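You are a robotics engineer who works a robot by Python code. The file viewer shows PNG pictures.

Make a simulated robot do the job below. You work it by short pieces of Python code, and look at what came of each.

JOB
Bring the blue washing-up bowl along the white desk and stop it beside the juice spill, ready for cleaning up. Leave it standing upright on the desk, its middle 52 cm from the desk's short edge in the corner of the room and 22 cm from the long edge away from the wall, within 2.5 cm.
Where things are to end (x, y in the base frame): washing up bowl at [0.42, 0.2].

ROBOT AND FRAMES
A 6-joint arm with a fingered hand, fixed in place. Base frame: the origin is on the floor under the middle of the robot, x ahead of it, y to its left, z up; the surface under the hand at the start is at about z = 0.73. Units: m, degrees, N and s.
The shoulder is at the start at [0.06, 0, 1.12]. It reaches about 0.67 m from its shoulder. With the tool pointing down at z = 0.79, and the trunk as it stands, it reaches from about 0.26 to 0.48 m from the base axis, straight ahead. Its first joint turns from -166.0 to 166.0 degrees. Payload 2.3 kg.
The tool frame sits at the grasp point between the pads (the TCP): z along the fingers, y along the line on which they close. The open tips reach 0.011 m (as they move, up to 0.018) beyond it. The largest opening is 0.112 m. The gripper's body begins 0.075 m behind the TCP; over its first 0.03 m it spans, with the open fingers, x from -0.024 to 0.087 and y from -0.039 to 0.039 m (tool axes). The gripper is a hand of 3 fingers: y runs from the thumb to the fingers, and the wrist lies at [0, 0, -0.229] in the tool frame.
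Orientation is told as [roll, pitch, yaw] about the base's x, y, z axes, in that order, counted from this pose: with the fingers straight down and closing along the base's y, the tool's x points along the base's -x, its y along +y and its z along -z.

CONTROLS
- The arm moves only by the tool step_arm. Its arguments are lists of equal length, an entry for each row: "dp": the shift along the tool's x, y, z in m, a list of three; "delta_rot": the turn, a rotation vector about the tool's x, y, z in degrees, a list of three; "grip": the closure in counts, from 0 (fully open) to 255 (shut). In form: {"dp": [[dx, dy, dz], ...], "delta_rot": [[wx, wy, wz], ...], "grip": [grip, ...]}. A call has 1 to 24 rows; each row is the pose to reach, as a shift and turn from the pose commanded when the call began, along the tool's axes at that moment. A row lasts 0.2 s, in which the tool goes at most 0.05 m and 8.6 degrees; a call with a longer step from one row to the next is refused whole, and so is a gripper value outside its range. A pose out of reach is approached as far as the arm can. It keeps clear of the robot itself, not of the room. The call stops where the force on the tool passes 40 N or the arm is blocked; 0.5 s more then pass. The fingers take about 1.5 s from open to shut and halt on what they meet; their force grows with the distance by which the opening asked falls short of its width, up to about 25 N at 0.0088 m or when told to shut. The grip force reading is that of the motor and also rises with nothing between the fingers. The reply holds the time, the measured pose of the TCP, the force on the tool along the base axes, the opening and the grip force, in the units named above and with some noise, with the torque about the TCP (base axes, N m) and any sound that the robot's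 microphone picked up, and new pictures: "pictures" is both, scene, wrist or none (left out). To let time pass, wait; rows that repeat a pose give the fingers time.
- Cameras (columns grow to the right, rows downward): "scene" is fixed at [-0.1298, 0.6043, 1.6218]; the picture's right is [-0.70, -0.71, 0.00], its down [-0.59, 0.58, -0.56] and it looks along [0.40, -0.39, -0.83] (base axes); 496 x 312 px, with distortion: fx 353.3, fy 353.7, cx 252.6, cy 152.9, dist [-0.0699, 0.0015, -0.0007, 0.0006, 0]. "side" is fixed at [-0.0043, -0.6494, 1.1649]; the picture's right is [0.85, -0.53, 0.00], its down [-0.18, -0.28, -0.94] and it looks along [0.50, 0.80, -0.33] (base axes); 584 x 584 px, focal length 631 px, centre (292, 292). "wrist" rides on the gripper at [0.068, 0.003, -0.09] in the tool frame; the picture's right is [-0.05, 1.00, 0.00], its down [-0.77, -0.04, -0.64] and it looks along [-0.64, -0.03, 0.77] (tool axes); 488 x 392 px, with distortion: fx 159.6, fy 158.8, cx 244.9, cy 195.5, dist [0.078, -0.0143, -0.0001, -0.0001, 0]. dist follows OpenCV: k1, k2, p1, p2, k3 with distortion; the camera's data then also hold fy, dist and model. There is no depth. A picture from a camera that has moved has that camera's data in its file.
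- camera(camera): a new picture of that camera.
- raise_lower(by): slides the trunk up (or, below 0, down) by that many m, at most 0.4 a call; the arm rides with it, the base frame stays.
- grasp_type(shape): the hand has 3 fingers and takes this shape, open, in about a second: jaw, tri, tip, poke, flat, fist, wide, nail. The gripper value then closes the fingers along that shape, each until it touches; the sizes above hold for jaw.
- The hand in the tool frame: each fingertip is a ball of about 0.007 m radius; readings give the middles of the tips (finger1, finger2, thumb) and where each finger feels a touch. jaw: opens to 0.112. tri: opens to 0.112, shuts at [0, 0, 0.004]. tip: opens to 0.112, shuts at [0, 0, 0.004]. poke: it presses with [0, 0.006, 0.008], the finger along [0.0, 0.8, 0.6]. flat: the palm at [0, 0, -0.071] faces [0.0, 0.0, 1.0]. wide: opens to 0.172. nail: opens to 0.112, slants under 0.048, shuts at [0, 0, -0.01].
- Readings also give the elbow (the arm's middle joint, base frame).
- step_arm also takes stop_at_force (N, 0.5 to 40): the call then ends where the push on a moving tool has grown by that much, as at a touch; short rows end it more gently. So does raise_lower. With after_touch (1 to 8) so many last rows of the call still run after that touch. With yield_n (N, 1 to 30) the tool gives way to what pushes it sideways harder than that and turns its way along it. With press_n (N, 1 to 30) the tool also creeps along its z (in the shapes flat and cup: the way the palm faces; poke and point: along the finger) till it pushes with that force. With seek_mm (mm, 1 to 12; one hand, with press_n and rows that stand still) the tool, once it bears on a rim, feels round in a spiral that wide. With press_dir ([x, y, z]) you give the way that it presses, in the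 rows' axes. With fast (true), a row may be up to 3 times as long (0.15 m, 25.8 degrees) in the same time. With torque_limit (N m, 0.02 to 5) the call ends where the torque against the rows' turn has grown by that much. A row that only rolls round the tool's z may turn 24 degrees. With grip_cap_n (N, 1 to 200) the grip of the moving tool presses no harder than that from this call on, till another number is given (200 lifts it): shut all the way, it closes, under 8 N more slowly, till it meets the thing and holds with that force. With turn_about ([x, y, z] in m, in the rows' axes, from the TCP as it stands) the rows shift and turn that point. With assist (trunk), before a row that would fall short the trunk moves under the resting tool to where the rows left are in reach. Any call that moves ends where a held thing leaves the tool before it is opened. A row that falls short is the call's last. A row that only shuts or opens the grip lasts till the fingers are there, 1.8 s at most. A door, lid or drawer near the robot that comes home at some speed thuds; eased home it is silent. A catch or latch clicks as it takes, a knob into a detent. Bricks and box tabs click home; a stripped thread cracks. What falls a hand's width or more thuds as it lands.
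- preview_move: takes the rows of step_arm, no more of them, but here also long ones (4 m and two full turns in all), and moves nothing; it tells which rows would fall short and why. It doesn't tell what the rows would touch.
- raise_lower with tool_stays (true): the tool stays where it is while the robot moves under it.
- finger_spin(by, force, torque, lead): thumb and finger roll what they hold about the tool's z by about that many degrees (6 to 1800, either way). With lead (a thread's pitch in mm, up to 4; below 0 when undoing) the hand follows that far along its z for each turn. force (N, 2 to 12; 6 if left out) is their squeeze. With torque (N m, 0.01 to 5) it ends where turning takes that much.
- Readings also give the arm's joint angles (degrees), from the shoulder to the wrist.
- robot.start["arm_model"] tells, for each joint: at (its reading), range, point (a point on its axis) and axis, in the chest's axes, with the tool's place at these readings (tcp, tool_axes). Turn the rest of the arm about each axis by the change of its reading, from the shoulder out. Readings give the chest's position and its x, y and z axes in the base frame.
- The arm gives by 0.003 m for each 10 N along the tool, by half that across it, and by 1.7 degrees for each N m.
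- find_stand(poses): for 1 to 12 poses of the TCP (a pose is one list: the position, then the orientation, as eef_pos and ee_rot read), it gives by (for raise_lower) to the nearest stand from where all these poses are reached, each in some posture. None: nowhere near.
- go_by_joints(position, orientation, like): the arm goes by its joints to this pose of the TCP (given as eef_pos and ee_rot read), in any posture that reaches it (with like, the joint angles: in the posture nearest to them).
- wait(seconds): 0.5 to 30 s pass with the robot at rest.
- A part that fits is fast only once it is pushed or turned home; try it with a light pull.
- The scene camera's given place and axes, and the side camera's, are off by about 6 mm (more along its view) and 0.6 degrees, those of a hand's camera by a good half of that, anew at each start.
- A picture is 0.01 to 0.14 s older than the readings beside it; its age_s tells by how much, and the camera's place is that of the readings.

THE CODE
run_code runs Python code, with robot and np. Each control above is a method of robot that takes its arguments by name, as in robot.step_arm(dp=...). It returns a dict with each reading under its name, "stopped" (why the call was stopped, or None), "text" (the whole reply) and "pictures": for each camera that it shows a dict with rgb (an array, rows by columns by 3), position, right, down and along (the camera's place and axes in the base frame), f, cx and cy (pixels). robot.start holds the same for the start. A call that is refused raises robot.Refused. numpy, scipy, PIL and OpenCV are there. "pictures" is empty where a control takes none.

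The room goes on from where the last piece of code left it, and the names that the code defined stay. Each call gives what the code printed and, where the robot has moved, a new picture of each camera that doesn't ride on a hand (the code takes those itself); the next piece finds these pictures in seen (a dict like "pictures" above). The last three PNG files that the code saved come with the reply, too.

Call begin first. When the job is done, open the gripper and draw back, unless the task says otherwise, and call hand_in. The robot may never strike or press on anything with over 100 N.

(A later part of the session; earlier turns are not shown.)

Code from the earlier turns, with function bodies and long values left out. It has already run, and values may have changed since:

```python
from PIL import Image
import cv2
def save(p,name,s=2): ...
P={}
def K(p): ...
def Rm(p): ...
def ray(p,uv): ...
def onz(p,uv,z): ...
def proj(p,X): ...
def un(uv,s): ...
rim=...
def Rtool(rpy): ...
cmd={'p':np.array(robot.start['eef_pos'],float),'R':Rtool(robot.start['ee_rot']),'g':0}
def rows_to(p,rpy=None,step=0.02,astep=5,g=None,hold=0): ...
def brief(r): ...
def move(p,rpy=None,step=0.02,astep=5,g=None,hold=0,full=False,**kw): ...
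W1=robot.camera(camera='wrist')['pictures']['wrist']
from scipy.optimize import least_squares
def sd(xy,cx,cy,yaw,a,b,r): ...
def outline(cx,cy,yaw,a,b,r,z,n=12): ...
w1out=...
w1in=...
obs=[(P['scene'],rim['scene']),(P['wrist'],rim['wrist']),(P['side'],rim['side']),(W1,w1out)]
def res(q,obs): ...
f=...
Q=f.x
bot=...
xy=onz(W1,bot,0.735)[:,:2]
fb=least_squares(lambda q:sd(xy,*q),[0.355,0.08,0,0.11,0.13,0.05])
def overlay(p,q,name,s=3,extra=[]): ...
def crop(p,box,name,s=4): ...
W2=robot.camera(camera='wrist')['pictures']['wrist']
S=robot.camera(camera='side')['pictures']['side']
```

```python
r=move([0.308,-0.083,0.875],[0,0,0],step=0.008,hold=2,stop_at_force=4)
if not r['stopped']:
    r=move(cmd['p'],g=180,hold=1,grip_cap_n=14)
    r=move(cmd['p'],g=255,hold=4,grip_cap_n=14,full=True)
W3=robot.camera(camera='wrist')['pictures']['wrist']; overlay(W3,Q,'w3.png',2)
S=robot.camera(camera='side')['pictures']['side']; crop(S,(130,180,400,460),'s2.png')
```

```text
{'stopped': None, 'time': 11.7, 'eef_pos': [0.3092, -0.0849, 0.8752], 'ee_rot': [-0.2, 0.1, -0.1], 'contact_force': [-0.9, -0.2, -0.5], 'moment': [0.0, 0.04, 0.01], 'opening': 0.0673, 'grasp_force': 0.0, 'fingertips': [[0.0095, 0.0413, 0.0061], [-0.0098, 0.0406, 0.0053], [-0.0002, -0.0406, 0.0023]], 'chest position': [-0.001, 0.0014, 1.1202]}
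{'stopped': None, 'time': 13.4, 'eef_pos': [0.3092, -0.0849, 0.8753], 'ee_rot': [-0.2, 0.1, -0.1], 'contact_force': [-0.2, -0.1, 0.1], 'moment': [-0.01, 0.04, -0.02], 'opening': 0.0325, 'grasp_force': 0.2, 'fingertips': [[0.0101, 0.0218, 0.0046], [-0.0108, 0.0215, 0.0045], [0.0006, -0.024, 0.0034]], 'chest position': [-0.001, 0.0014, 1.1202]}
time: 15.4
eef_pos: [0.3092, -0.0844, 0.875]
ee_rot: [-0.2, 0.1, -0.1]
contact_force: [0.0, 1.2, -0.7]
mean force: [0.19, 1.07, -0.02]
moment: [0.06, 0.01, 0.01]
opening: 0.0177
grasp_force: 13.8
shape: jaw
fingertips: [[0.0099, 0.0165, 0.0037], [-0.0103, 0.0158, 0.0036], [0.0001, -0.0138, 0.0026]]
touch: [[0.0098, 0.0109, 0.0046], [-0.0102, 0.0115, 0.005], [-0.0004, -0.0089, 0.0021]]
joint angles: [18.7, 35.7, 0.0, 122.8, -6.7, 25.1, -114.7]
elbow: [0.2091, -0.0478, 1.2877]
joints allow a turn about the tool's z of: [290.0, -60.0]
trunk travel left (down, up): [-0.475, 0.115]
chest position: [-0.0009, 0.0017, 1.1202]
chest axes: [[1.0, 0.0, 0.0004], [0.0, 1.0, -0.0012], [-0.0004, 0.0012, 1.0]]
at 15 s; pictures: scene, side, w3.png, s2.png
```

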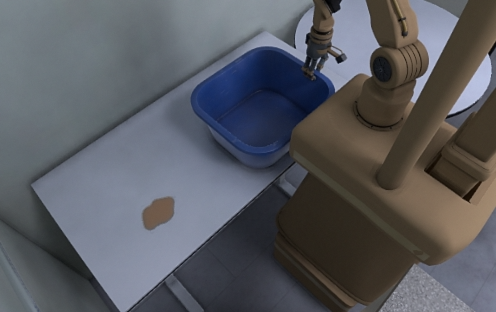

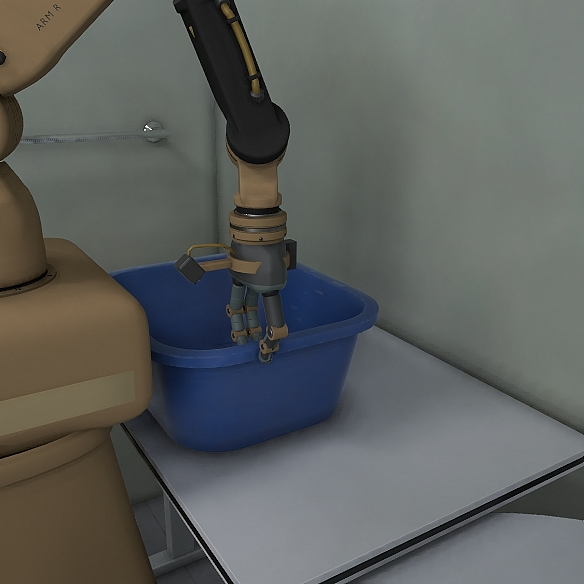

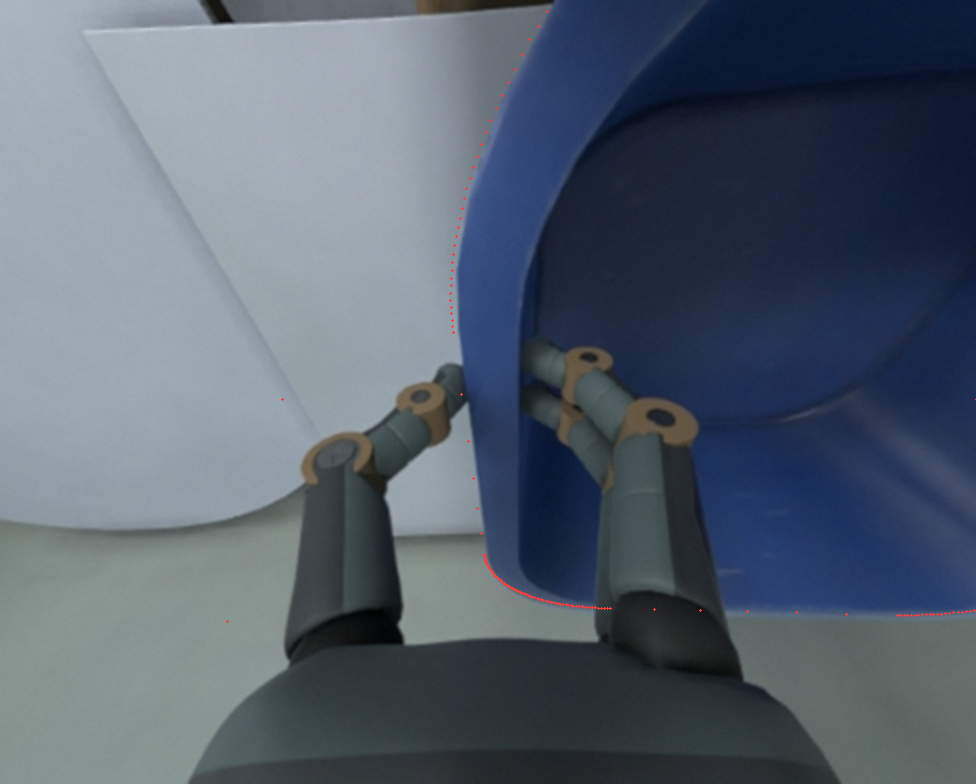

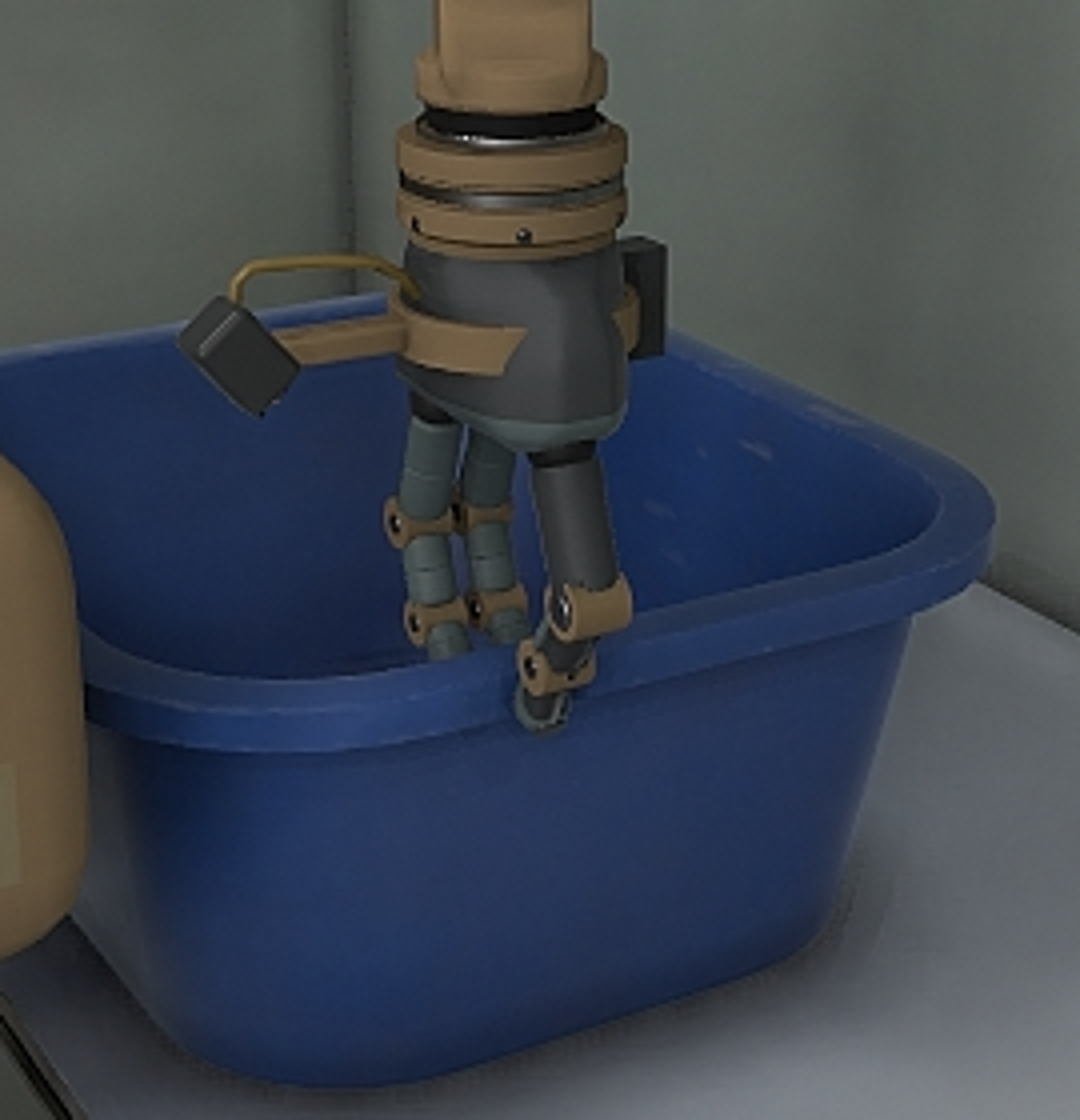

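```python
g0=cmd['p'].copy(); D=np.array([0.422-Q[0],0.2-Q[1]-0.001,0])
print(D)
r=move(g0+D*0.35,step=0.004,hold=2,stop_at_force=12,full=True)
def shifted(d):
    q=Q.copy(); q[:2]+=d[:2]; return q
W4=robot.camera(camera='wrist')['pictures']['wrist']; overlay(W4,shifted(cmd['p']-g0),'w4.png',2)
S=robot.camera(camera='side')['pictures']['side']; crop(S,(130,180,430,460),'s2.png',3)
```

```text
[0.0609 0.1114 0.    ]
time: 18.4
eef_pos: [0.3291, -0.0473, 0.8737]
ee_rot: [-0.2, 0.1, 0.0]
contact_force: [-1.4, -1.4, -0.5]
mean force: [-0.89, -1.3, 0.08]
moment: [0.05, -0.03, 0.04]
opening: 0.0178
grasp_force: 14.2
shape: jaw
fingertips: [[0.0106, 0.0142, 0.0044], [-0.0097, 0.015, 0.0036], [0.0001, -0.0158, 0.0029]]
touch: [[0.0098, 0.01, 0.0042], [-0.0105, 0.01, 0.0046], [-0.0007, -0.0098, 0.0021]]
joint angles: [9.7, 37.1, 0.0, 119.0, -7.5, 27.7, -106.3]
elbow: [0.22, -0.0303, 1.2839]
joints allow a turn about the tool's z of: [280.0, -60.0]
trunk travel left (down, up): [-0.475, 0.115]
chest position: [-0.0011, 0.0012, 1.1202]
chest axes: [[1.0, 0.0, 0.0005], [0.0, 1.0, -0.0007], [-0.0005, 0.0007, 1.0]]
at 18 s; pictures: scene, side, w4.png, s2.png
```

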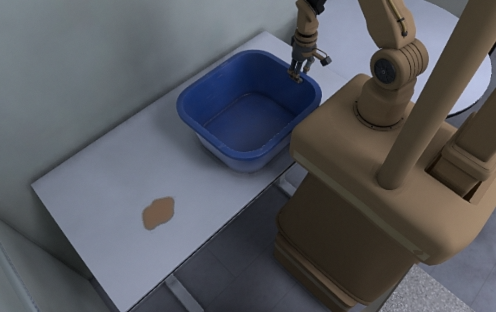

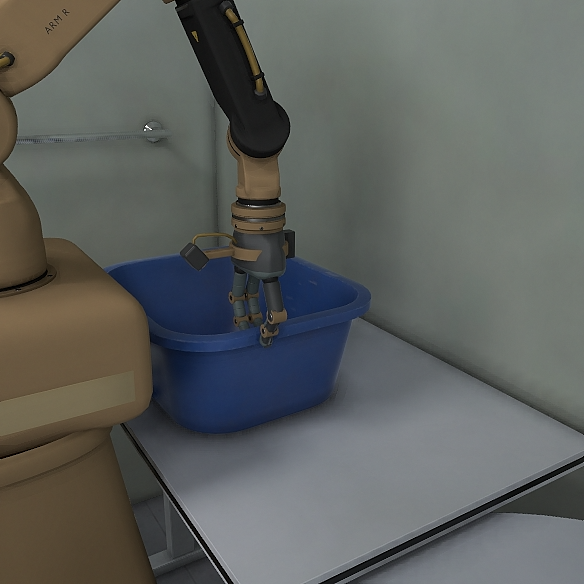

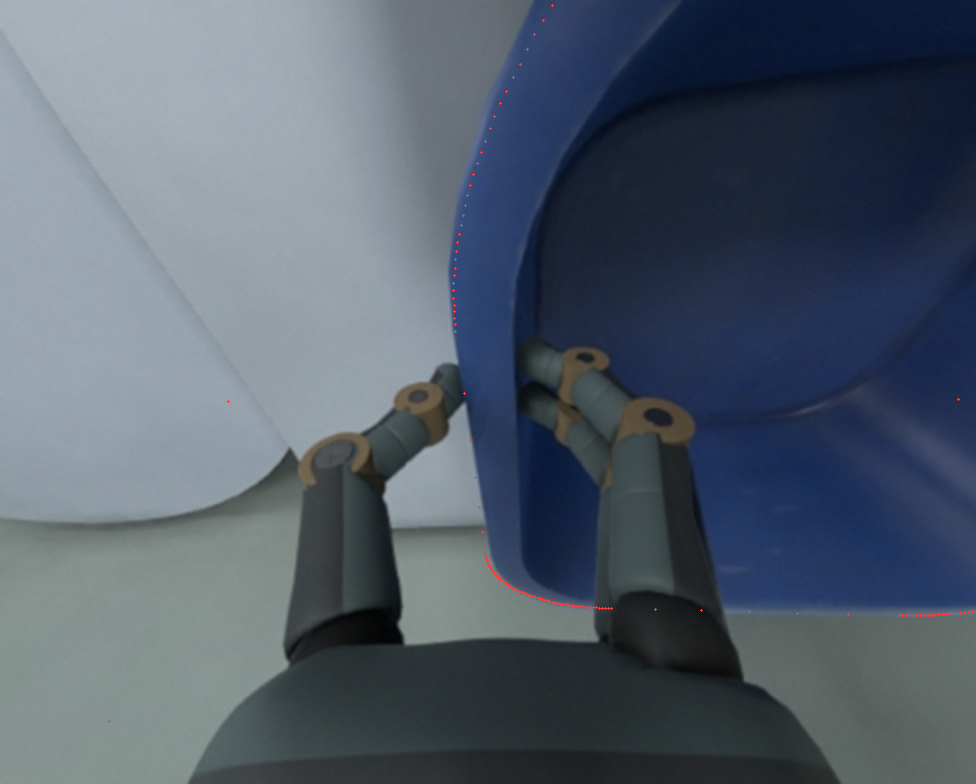

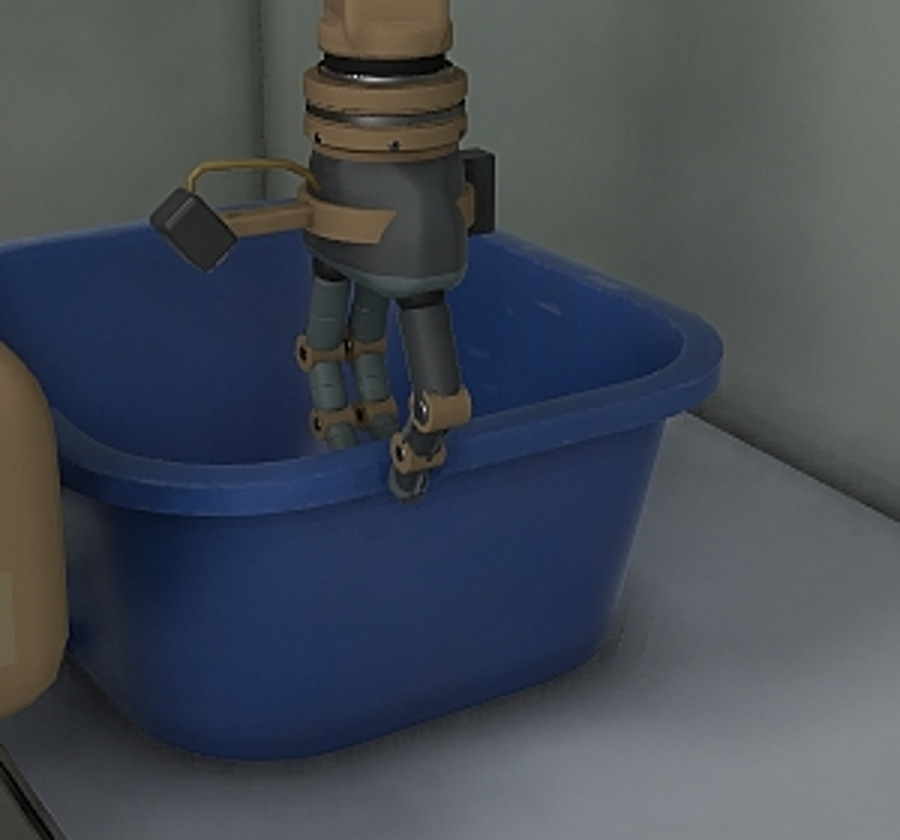

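```python
r=move(g0+D,step=0.004,hold=2,stop_at_force=12,full=True,grip_cap_n=18)
W5=robot.camera(camera='wrist')['pictures']['wrist']; overlay(W5,shifted(cmd['p']-g0),'w5.png',2)
S=robot.camera(camera='side')['pictures']['side']; overlay(S,shifted(cmd['p']-g0),'s5.png',2)
C=robot.camera(camera='scene')['pictures']['scene']; overlay(C,shifted(cmd['p']-g0),'c5.png',3)
```

```text
time: 23.2
eef_pos: [0.3688, 0.0259, 0.8752]
ee_rot: [-0.2, 0.1, 0.0]
contact_force: [-0.8, -0.6, -0.3]
mean force: [-0.96, -1.65, 0.17]
moment: [0.07, 0.03, 0.05]
opening: 0.0175
grasp_force: 17.9
shape: jaw
fingertips: [[0.0106, 0.0142, 0.0044], [-0.0097, 0.015, 0.0036], [0.0001, -0.0158, 0.0029]]
touch: [[0.0098, 0.0095, 0.0054], [-0.0099, 0.0115, 0.0051], [0.0005, -0.0104, 0.0032]]
joint angles: [-4.6, 42.4, 0.0, 106.4, -9.5, 36.4, -94.6]
elbow: [0.2348, 0.0176, 1.2701]
joints allow a turn about the tool's z of: [260.0, -70.0]
trunk travel left (down, up): [-0.475, 0.115]
chest position: [-0.001, 0.0015, 1.1202]
chest axes: [[1.0, 0.0, 0.0004], [0.0, 1.0, -0.0009], [-0.0004, 0.0009, 1.0]]
at 23 s; pictures: scene, side, w5.png, s5.png, c5.png
```

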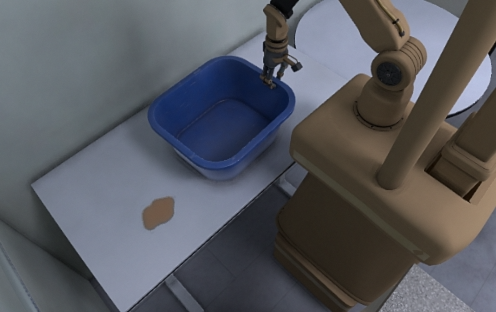

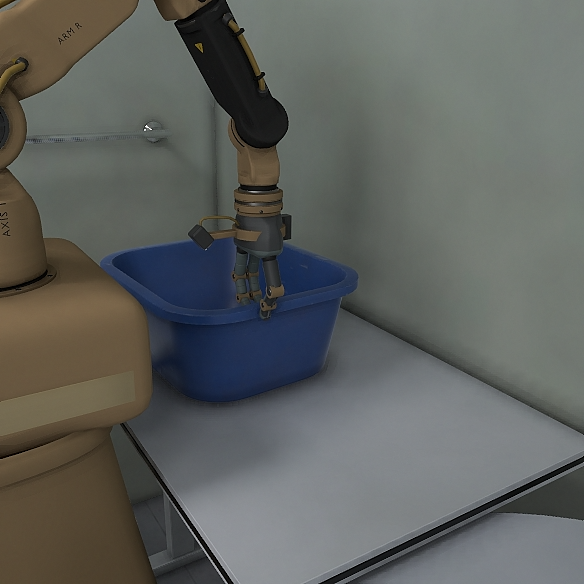

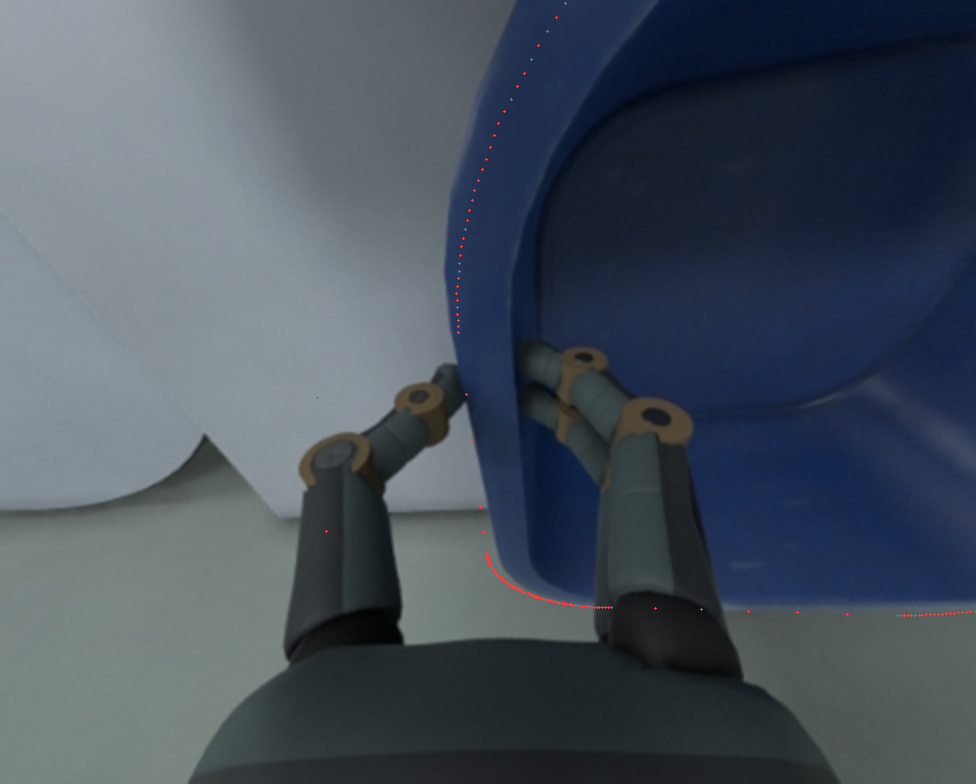

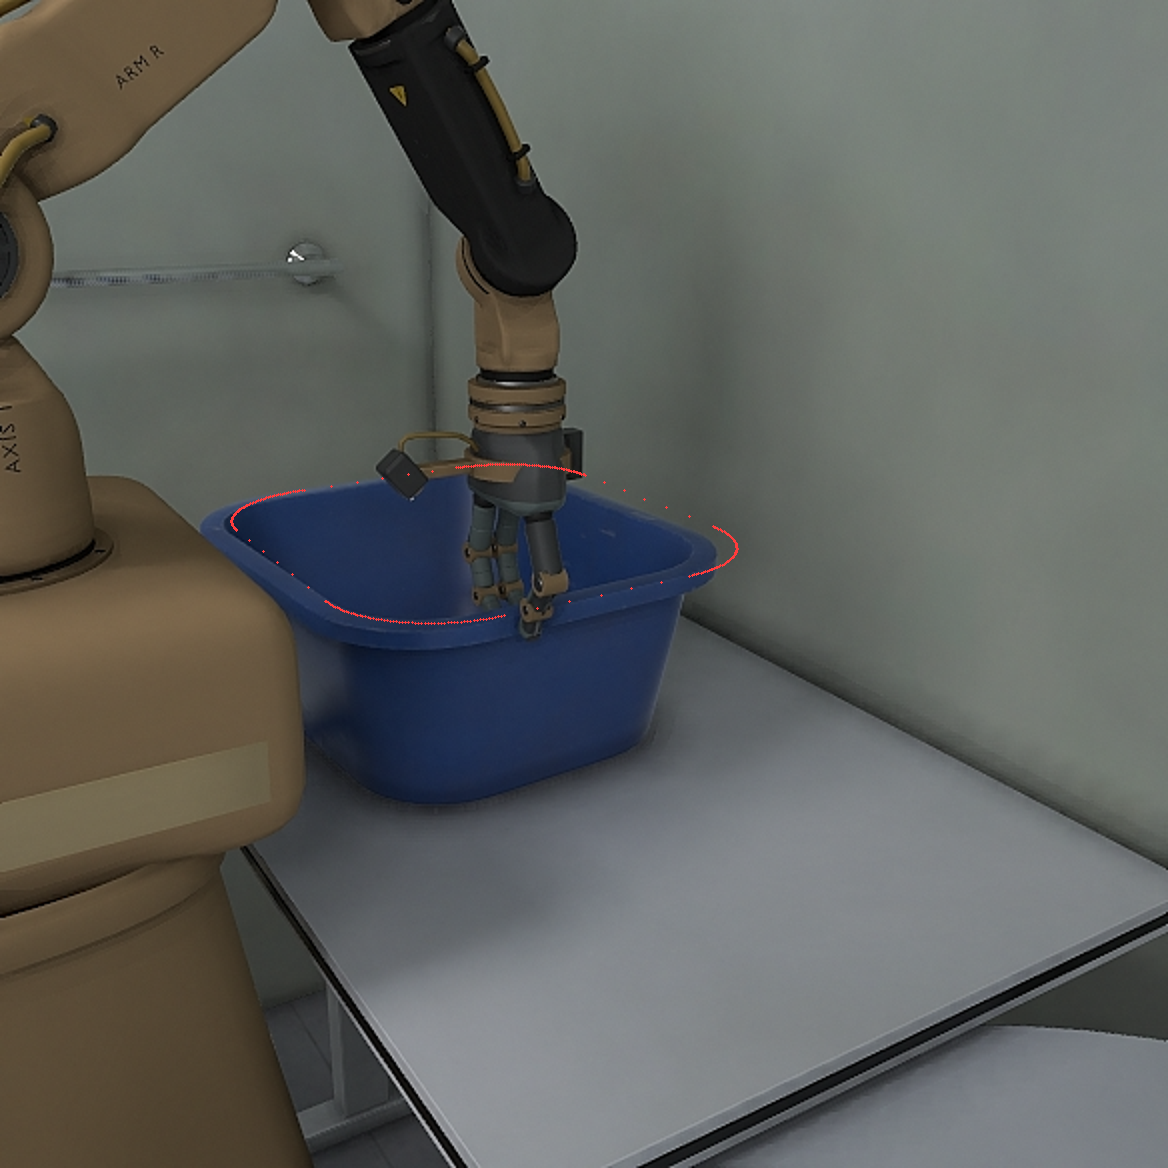

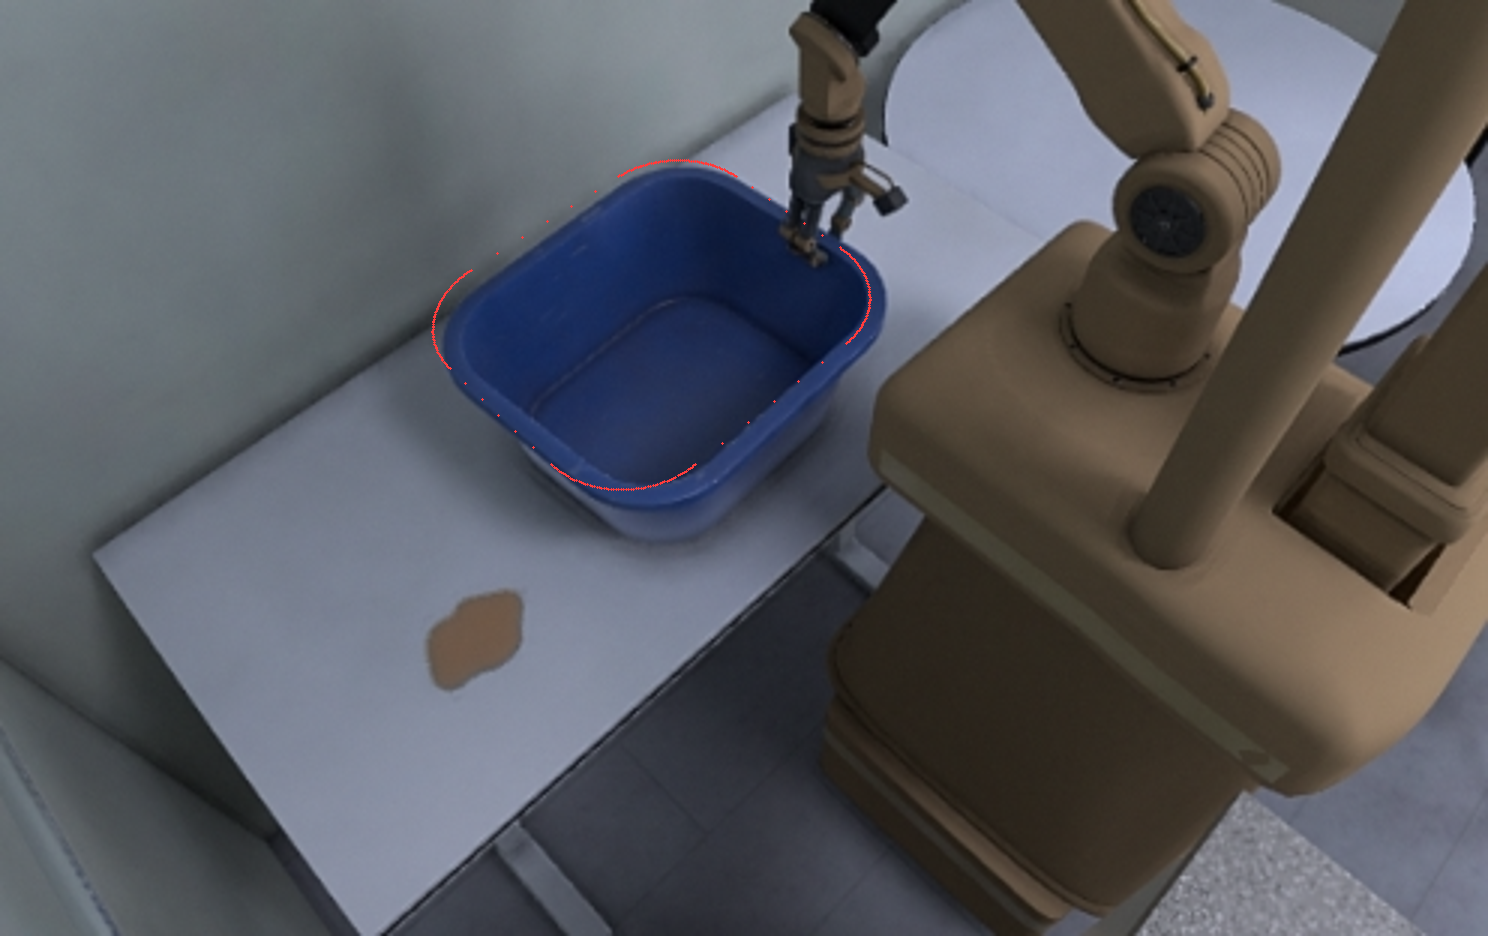

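```python
def blue_edge(p,excl=None,s=1):
    im=cv2.GaussianBlur(p['rgb'].astype(np.float32),(0,0),0.7)
    m=((im[...,2]-im[...,0])/(im.sum(2)+1)>0.17).astype(np.uint8)
    n,l,st,_=cv2.connectedComponentsWithStats(m)
    k=1+np.argmax(st[1:,4]); m=(l==k).astype(np.uint8)
    return m
def fitpose(p,uv,q0):
    xy=onz(p,uv,Q[6])[:,:2]
    f=least_squares(lambda q:sd(xy,*q,*Q[3:6]),q0[:3],loss='soft_l1',f_scale=0.002)
    return f.x,np.std(f.fun)
uv=un([[515,2],[478,90],[452,190],[445,270],[455,350],[478,455],[497,550],[520,583],[560,599],[760,604],[870,604],[970,600]],2)
q,e=fitpose(W5,uv,shifted(D)); print(q,np.degrees(q[2]),e)
r=move(cmd['p'],[0,0,-5],astep=0.6,hold=2,stop_at_force=12,full=True)
W6=robot.camera(camera='wrist')['pictures']['wrist']; overlay(W6,shifted(cmd['p']-g0),'w6.png',2)
C=robot.camera(camera='scene')['pictures']['scene']; overlay(C,shifted(cmd['p']-g0),'c6.png',3)
```

```text
[0.4088 0.2007 0.0818] 4.686510178534924 0.0020649848610200887
time: 25.6
eef_pos: [0.3687, 0.0254, 0.875]
ee_rot: [0.0, 0.0, -4.6]
contact_force: [-0.6, -2.2, -0.5]
mean force: [-1.55, -1.44, 0.59]
moment: [0.04, 0.03, 0.21]
opening: 0.0177
grasp_force: 18.1
shape: jaw
fingertips: [[0.0099, 0.0127, 0.004], [-0.0105, 0.0165, 0.0037], [0.0001, -0.0158, 0.0029]]
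touch: [[0.0096, 0.0094, 0.0039], [-0.01, 0.0123, 0.0048], [0.0009, -0.0108, 0.0038]]
joint angles: [-4.7, 42.4, 0.0, 106.4, -9.1, 36.2, -90.2]
elbow: [0.2348, 0.0176, 1.2701]
joints allow a turn about the tool's z of: [260.0, -80.0]
trunk travel left (down, up): [-0.475, 0.115]
chest position: [-0.0011, 0.0015, 1.1202]
chest axes: [[1.0, 0.0, 0.0006], [0.0, 1.0, -0.001], [-0.0006, 0.001, 1.0]]
at 26 s; pictures: scene, side, w6.png, c6.png
```

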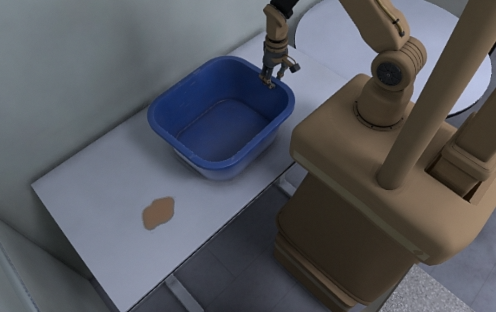

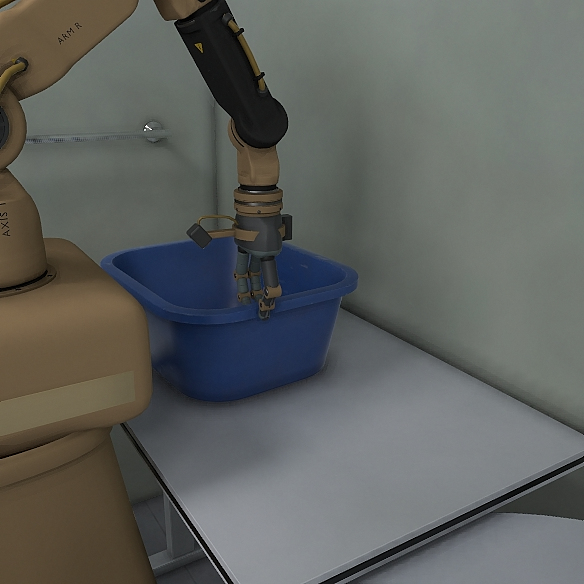

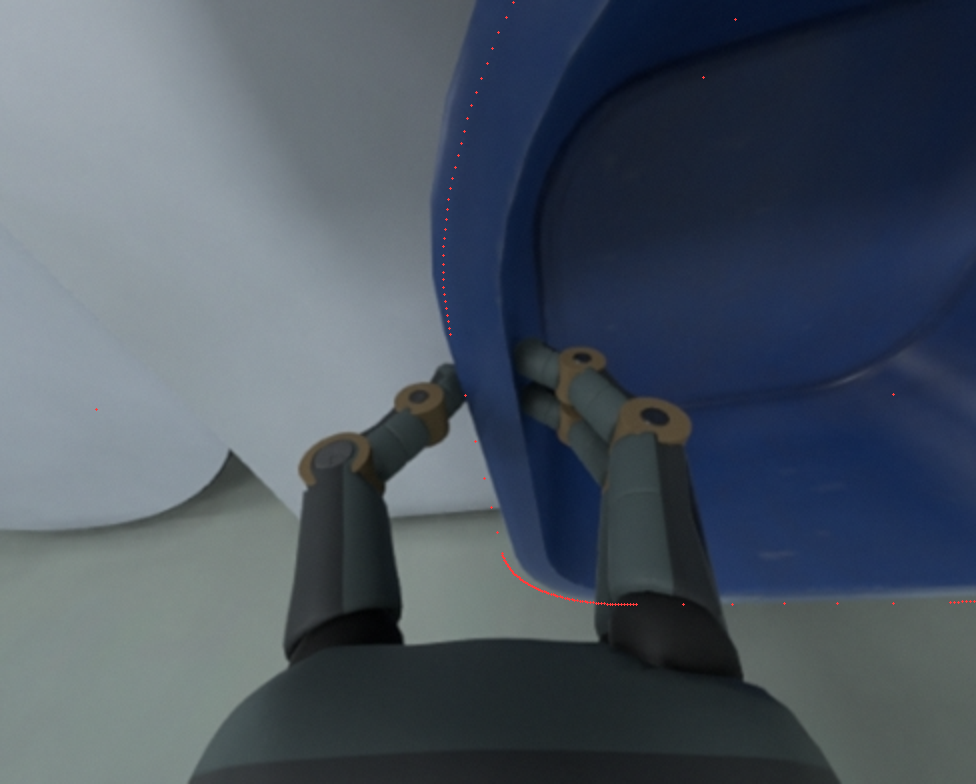

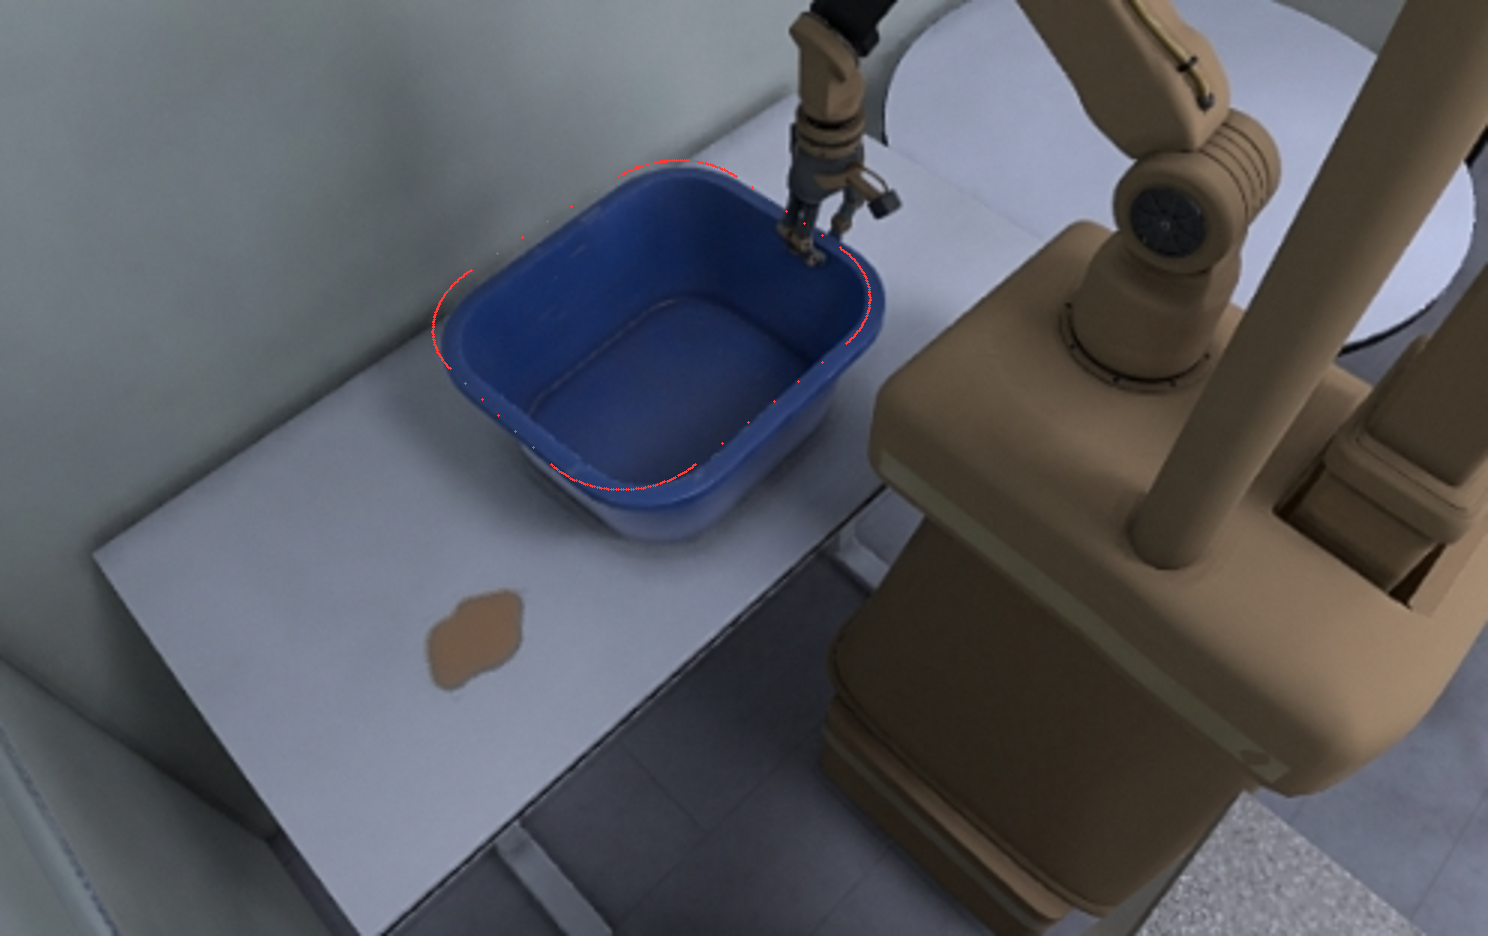

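```python
r=move(cmd['p']+np.array([0.014,0.001,0]),[0,0,-6],step=0.002,hold=2,stop_at_force=12,full=True)
qt=Q.copy(); qt[:2]=[0.422,0.2]; qt[2]=np.radians(5)
W7=robot.camera(camera='wrist')['pictures']['wrist']; overlay(W7,qt,'w7.png',2)
C=robot.camera(camera='scene')['pictures']['scene']; overlay(C,qt,'c7.png',3)
```

```text
time: 27.8
eef_pos: [0.3829, 0.0282, 0.8751]
ee_rot: [0.1, 0.1, -5.7]
contact_force: [-1.6, 1.0, 0.4]
mean force: [-1.71, 0.27, 0.16]
moment: [0.08, -0.01, 0.28]
opening: 0.0177
grasp_force: 17.9
shape: jaw
fingertips: [[0.0099, 0.0127, 0.004], [-0.0105, 0.0165, 0.0037], [0.0001, -0.0158, 0.0029]]
touch: [[0.0085, 0.0094, 0.0039], [-0.01, 0.0131, 0.0055], [0.0005, -0.01, 0.0038]]
joint angles: [-4.5, 44.6, 0.0, 101.4, -9.8, 39.6, -90.4]
elbow: [0.242, 0.0133, 1.2633]
joints allow a turn about the tool's z of: [260.0, -80.0]
trunk travel left (down, up): [-0.475, 0.115]
chest position: [-0.0012, 0.0019, 1.1202]
chest axes: [[1.0, 0.0, 0.0006], [0.0, 1.0, -0.0013], [-0.0006, 0.0013, 1.0]]
at 28 s; pictures: scene, side, w7.png, c7.png
```

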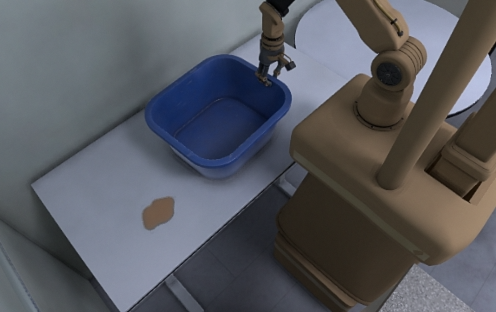

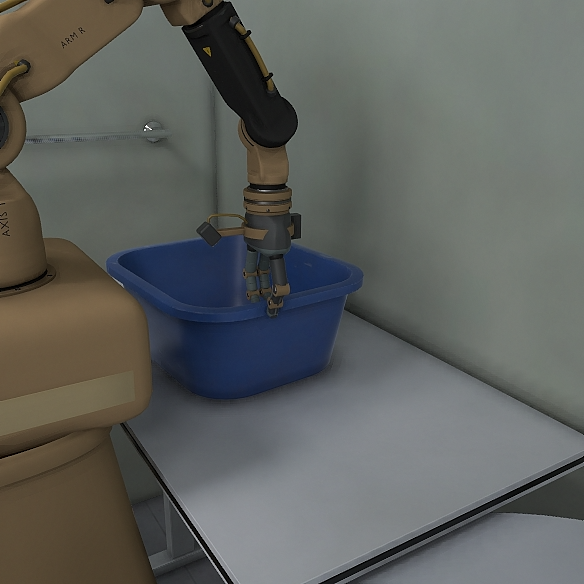

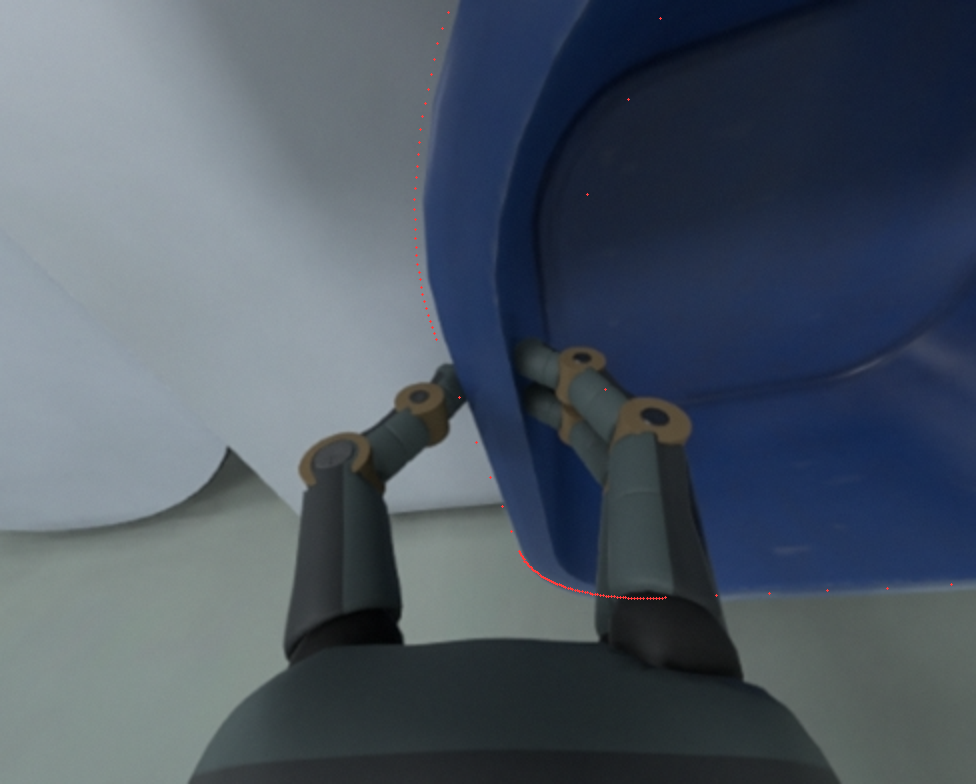

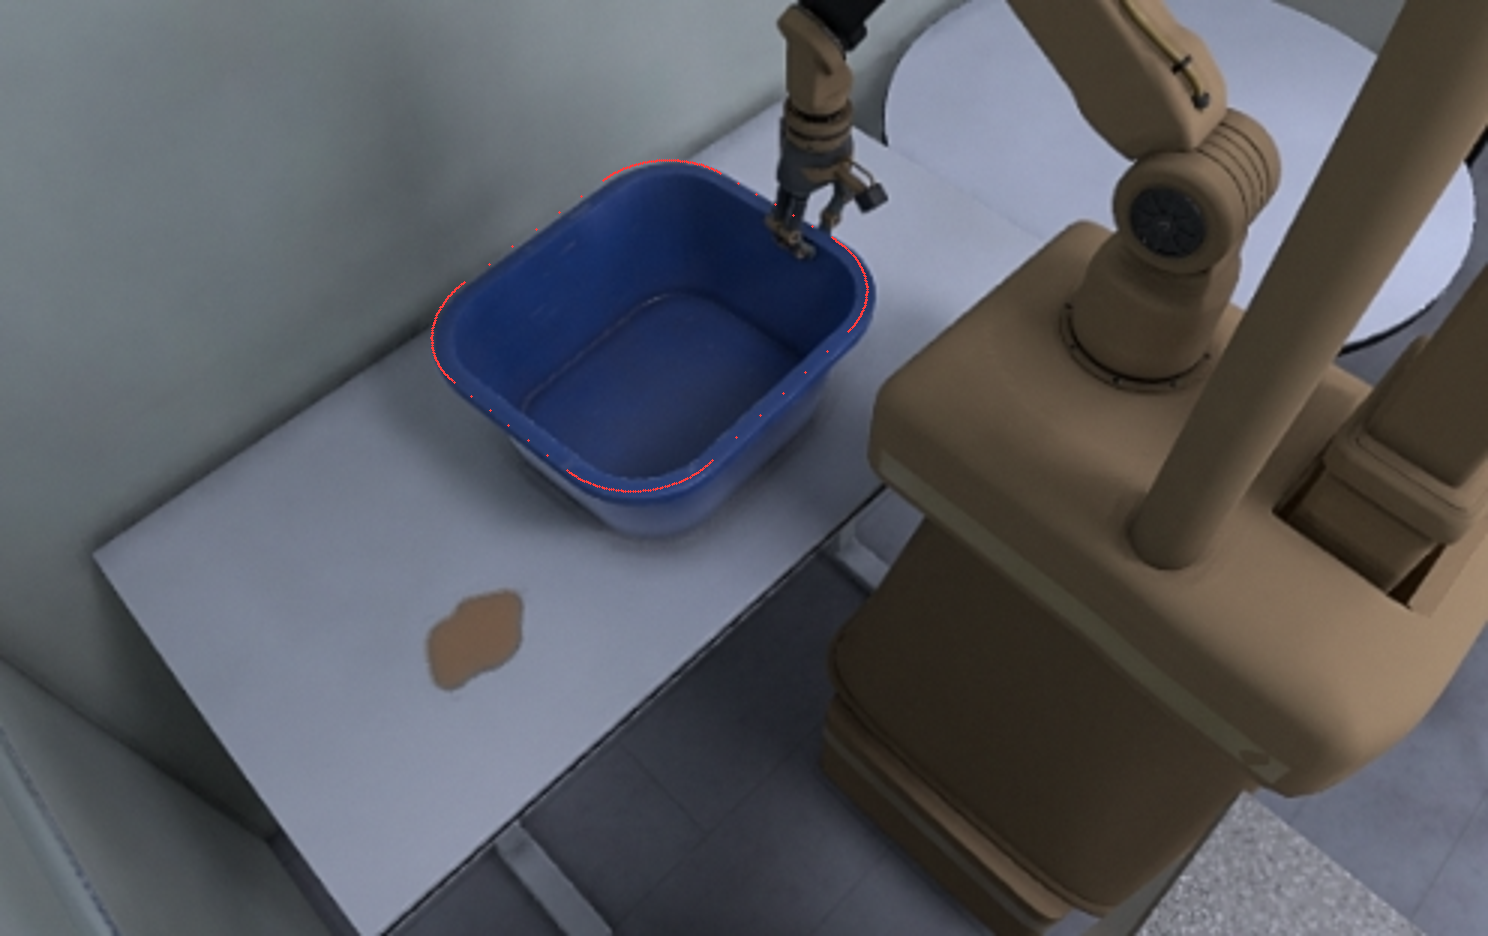

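```python
r=move(cmd['p'],[0,0,-1],astep=1.2,hold=1)
r=move(cmd['p'],g=200,hold=1)
r=move(cmd['p'],g=100,hold=3)
r=move(cmd['p']+np.array([0,0,0.07]),step=0.008,stop_at_force=5)
if not r['stopped']:
    r=move([0.34,0.06,1.02],[0,5,0],g=0)
    rows,_,_,_=rows_to([0.31,0.17,1.06],[0,12,0]); t=robot.preview_move(**rows)['text']; print(t)
    if 'every row' in t: r=move([0.31,0.17,1.06],[0,12,0],hold=2)
W8=robot.camera(camera='wrist')['pictures']['wrist']; save(W8,'w8.png',3)
```

```text
{'stopped': None, 'time': 29.3, 'eef_pos': [0.3828, 0.0286, 0.8748], 'ee_rot': [0.0, -0.1, -0.8], 'contact_force': [-0.2, -2.5, 1.8], 'moment': [0.02, 0.0, 0.05], 'opening': 0.0178, 'grasp_force': 18.2, 'fingertips': [[0.0102, 0.0138, 0.004], [-0.0096, 0.0153, 0.0042], [0.0001, -0.0158, 0.0029]], 'chest position': [-0.0011, 0.0014, 1.1202]}
{'stopped': None, 'time': 30.3, 'eef_pos': [0.3829, 0.0282, 0.8737], 'ee_rot': [0.0, 0.0, -0.9], 'contact_force': [-0.8, -0.1, 0.1], 'moment': [0.02, 0.02, 0.01], 'opening': 0.0235, 'grasp_force': 0.1, 'fingertips': [[0.0103, 0.0159, 0.0032], [-0.0103, 0.0169, 0.0041], [0.0006, -0.018, 0.003]], 'chest position': [-0.0008, 0.0018, 1.1202]}
{'stopped': None, 'time': 31.9, 'eef_pos': [0.3829, 0.0281, 0.8737], 'ee_rot': [0.0, 0.0, -0.9], 'contact_force': [-0.4, -0.1, 0.0], 'moment': [0.01, -0.01, 0.01], 'opening': 0.0658, 'grasp_force': 0.1, 'fingertips': [[0.0099, 0.041, 0.0037], [-0.0094, 0.0394, 0.0044], [0.0005, -0.0414, 0.0027]], 'chest position': [-0.0008, 0.0018, 1.1202]}
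{'stopped': None, 'time': 35.1, 'eef_pos': [0.3829, 0.0289, 0.9443], 'ee_rot': [0.0, -0.1, -0.9], 'contact_force': [-0.6, 0.1, 0.5], 'moment': [-0.01, 0.0, -0.01], 'opening': 0.0658, 'grasp_force': 0.1, 'fingertips': [[0.0099, 0.041, 0.0037], [-0.0094, 0.0394, 0.0044], [0.0005, -0.0414, 0.0027]], 'chest position': [-0.0009, 0.0018, 1.1202]}
{'stopped': None, 'time': 36.5, 'eef_pos': [0.3409, 0.0588, 1.0185], 'ee_rot': [-0.2, 4.7, -0.1], 'contact_force': [-0.7, -0.2, -0.1], 'moment': [-0.01, 0.01, -0.01], 'opening': 0.1122, 'grasp_force': 0.1, 'fingertips': [[0.0104, 0.063, 0.0054], [-0.0097, 0.0631, 0.0044], [-0.0004, -0.0627, 0.0045]], 'chest position': [-0.0012, 0.002, 1.1202]}
every row is in reach
fingertips at the last pose, as now bent (base frame): [[0.3, 0.232, 1.057], [0.319, 0.232, 1.053], [0.31, 0.106, 1.056]]
{'stopped': None, 'time': 38.3, 'eef_pos': [0.3106, 0.1699, 1.0605], 'ee_rot': [-0.3, 11.9, -0.1], 'contact_force': [0.3, 0.5, -0.3], 'moment': [0.02, 0.04, -0.03], 'opening': 0.1122, 'grasp_force': 0.0, 'fingertips': [[0.0104, 0.063, 0.0054], [-0.0097, 0.0631, 0.0044], [-0.0004, -0.0627, 0.0045]], 'chest position': [-0.0007, 0.0007, 1.1206]}
at 38 s; pictures: scene, side, w8.png
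```

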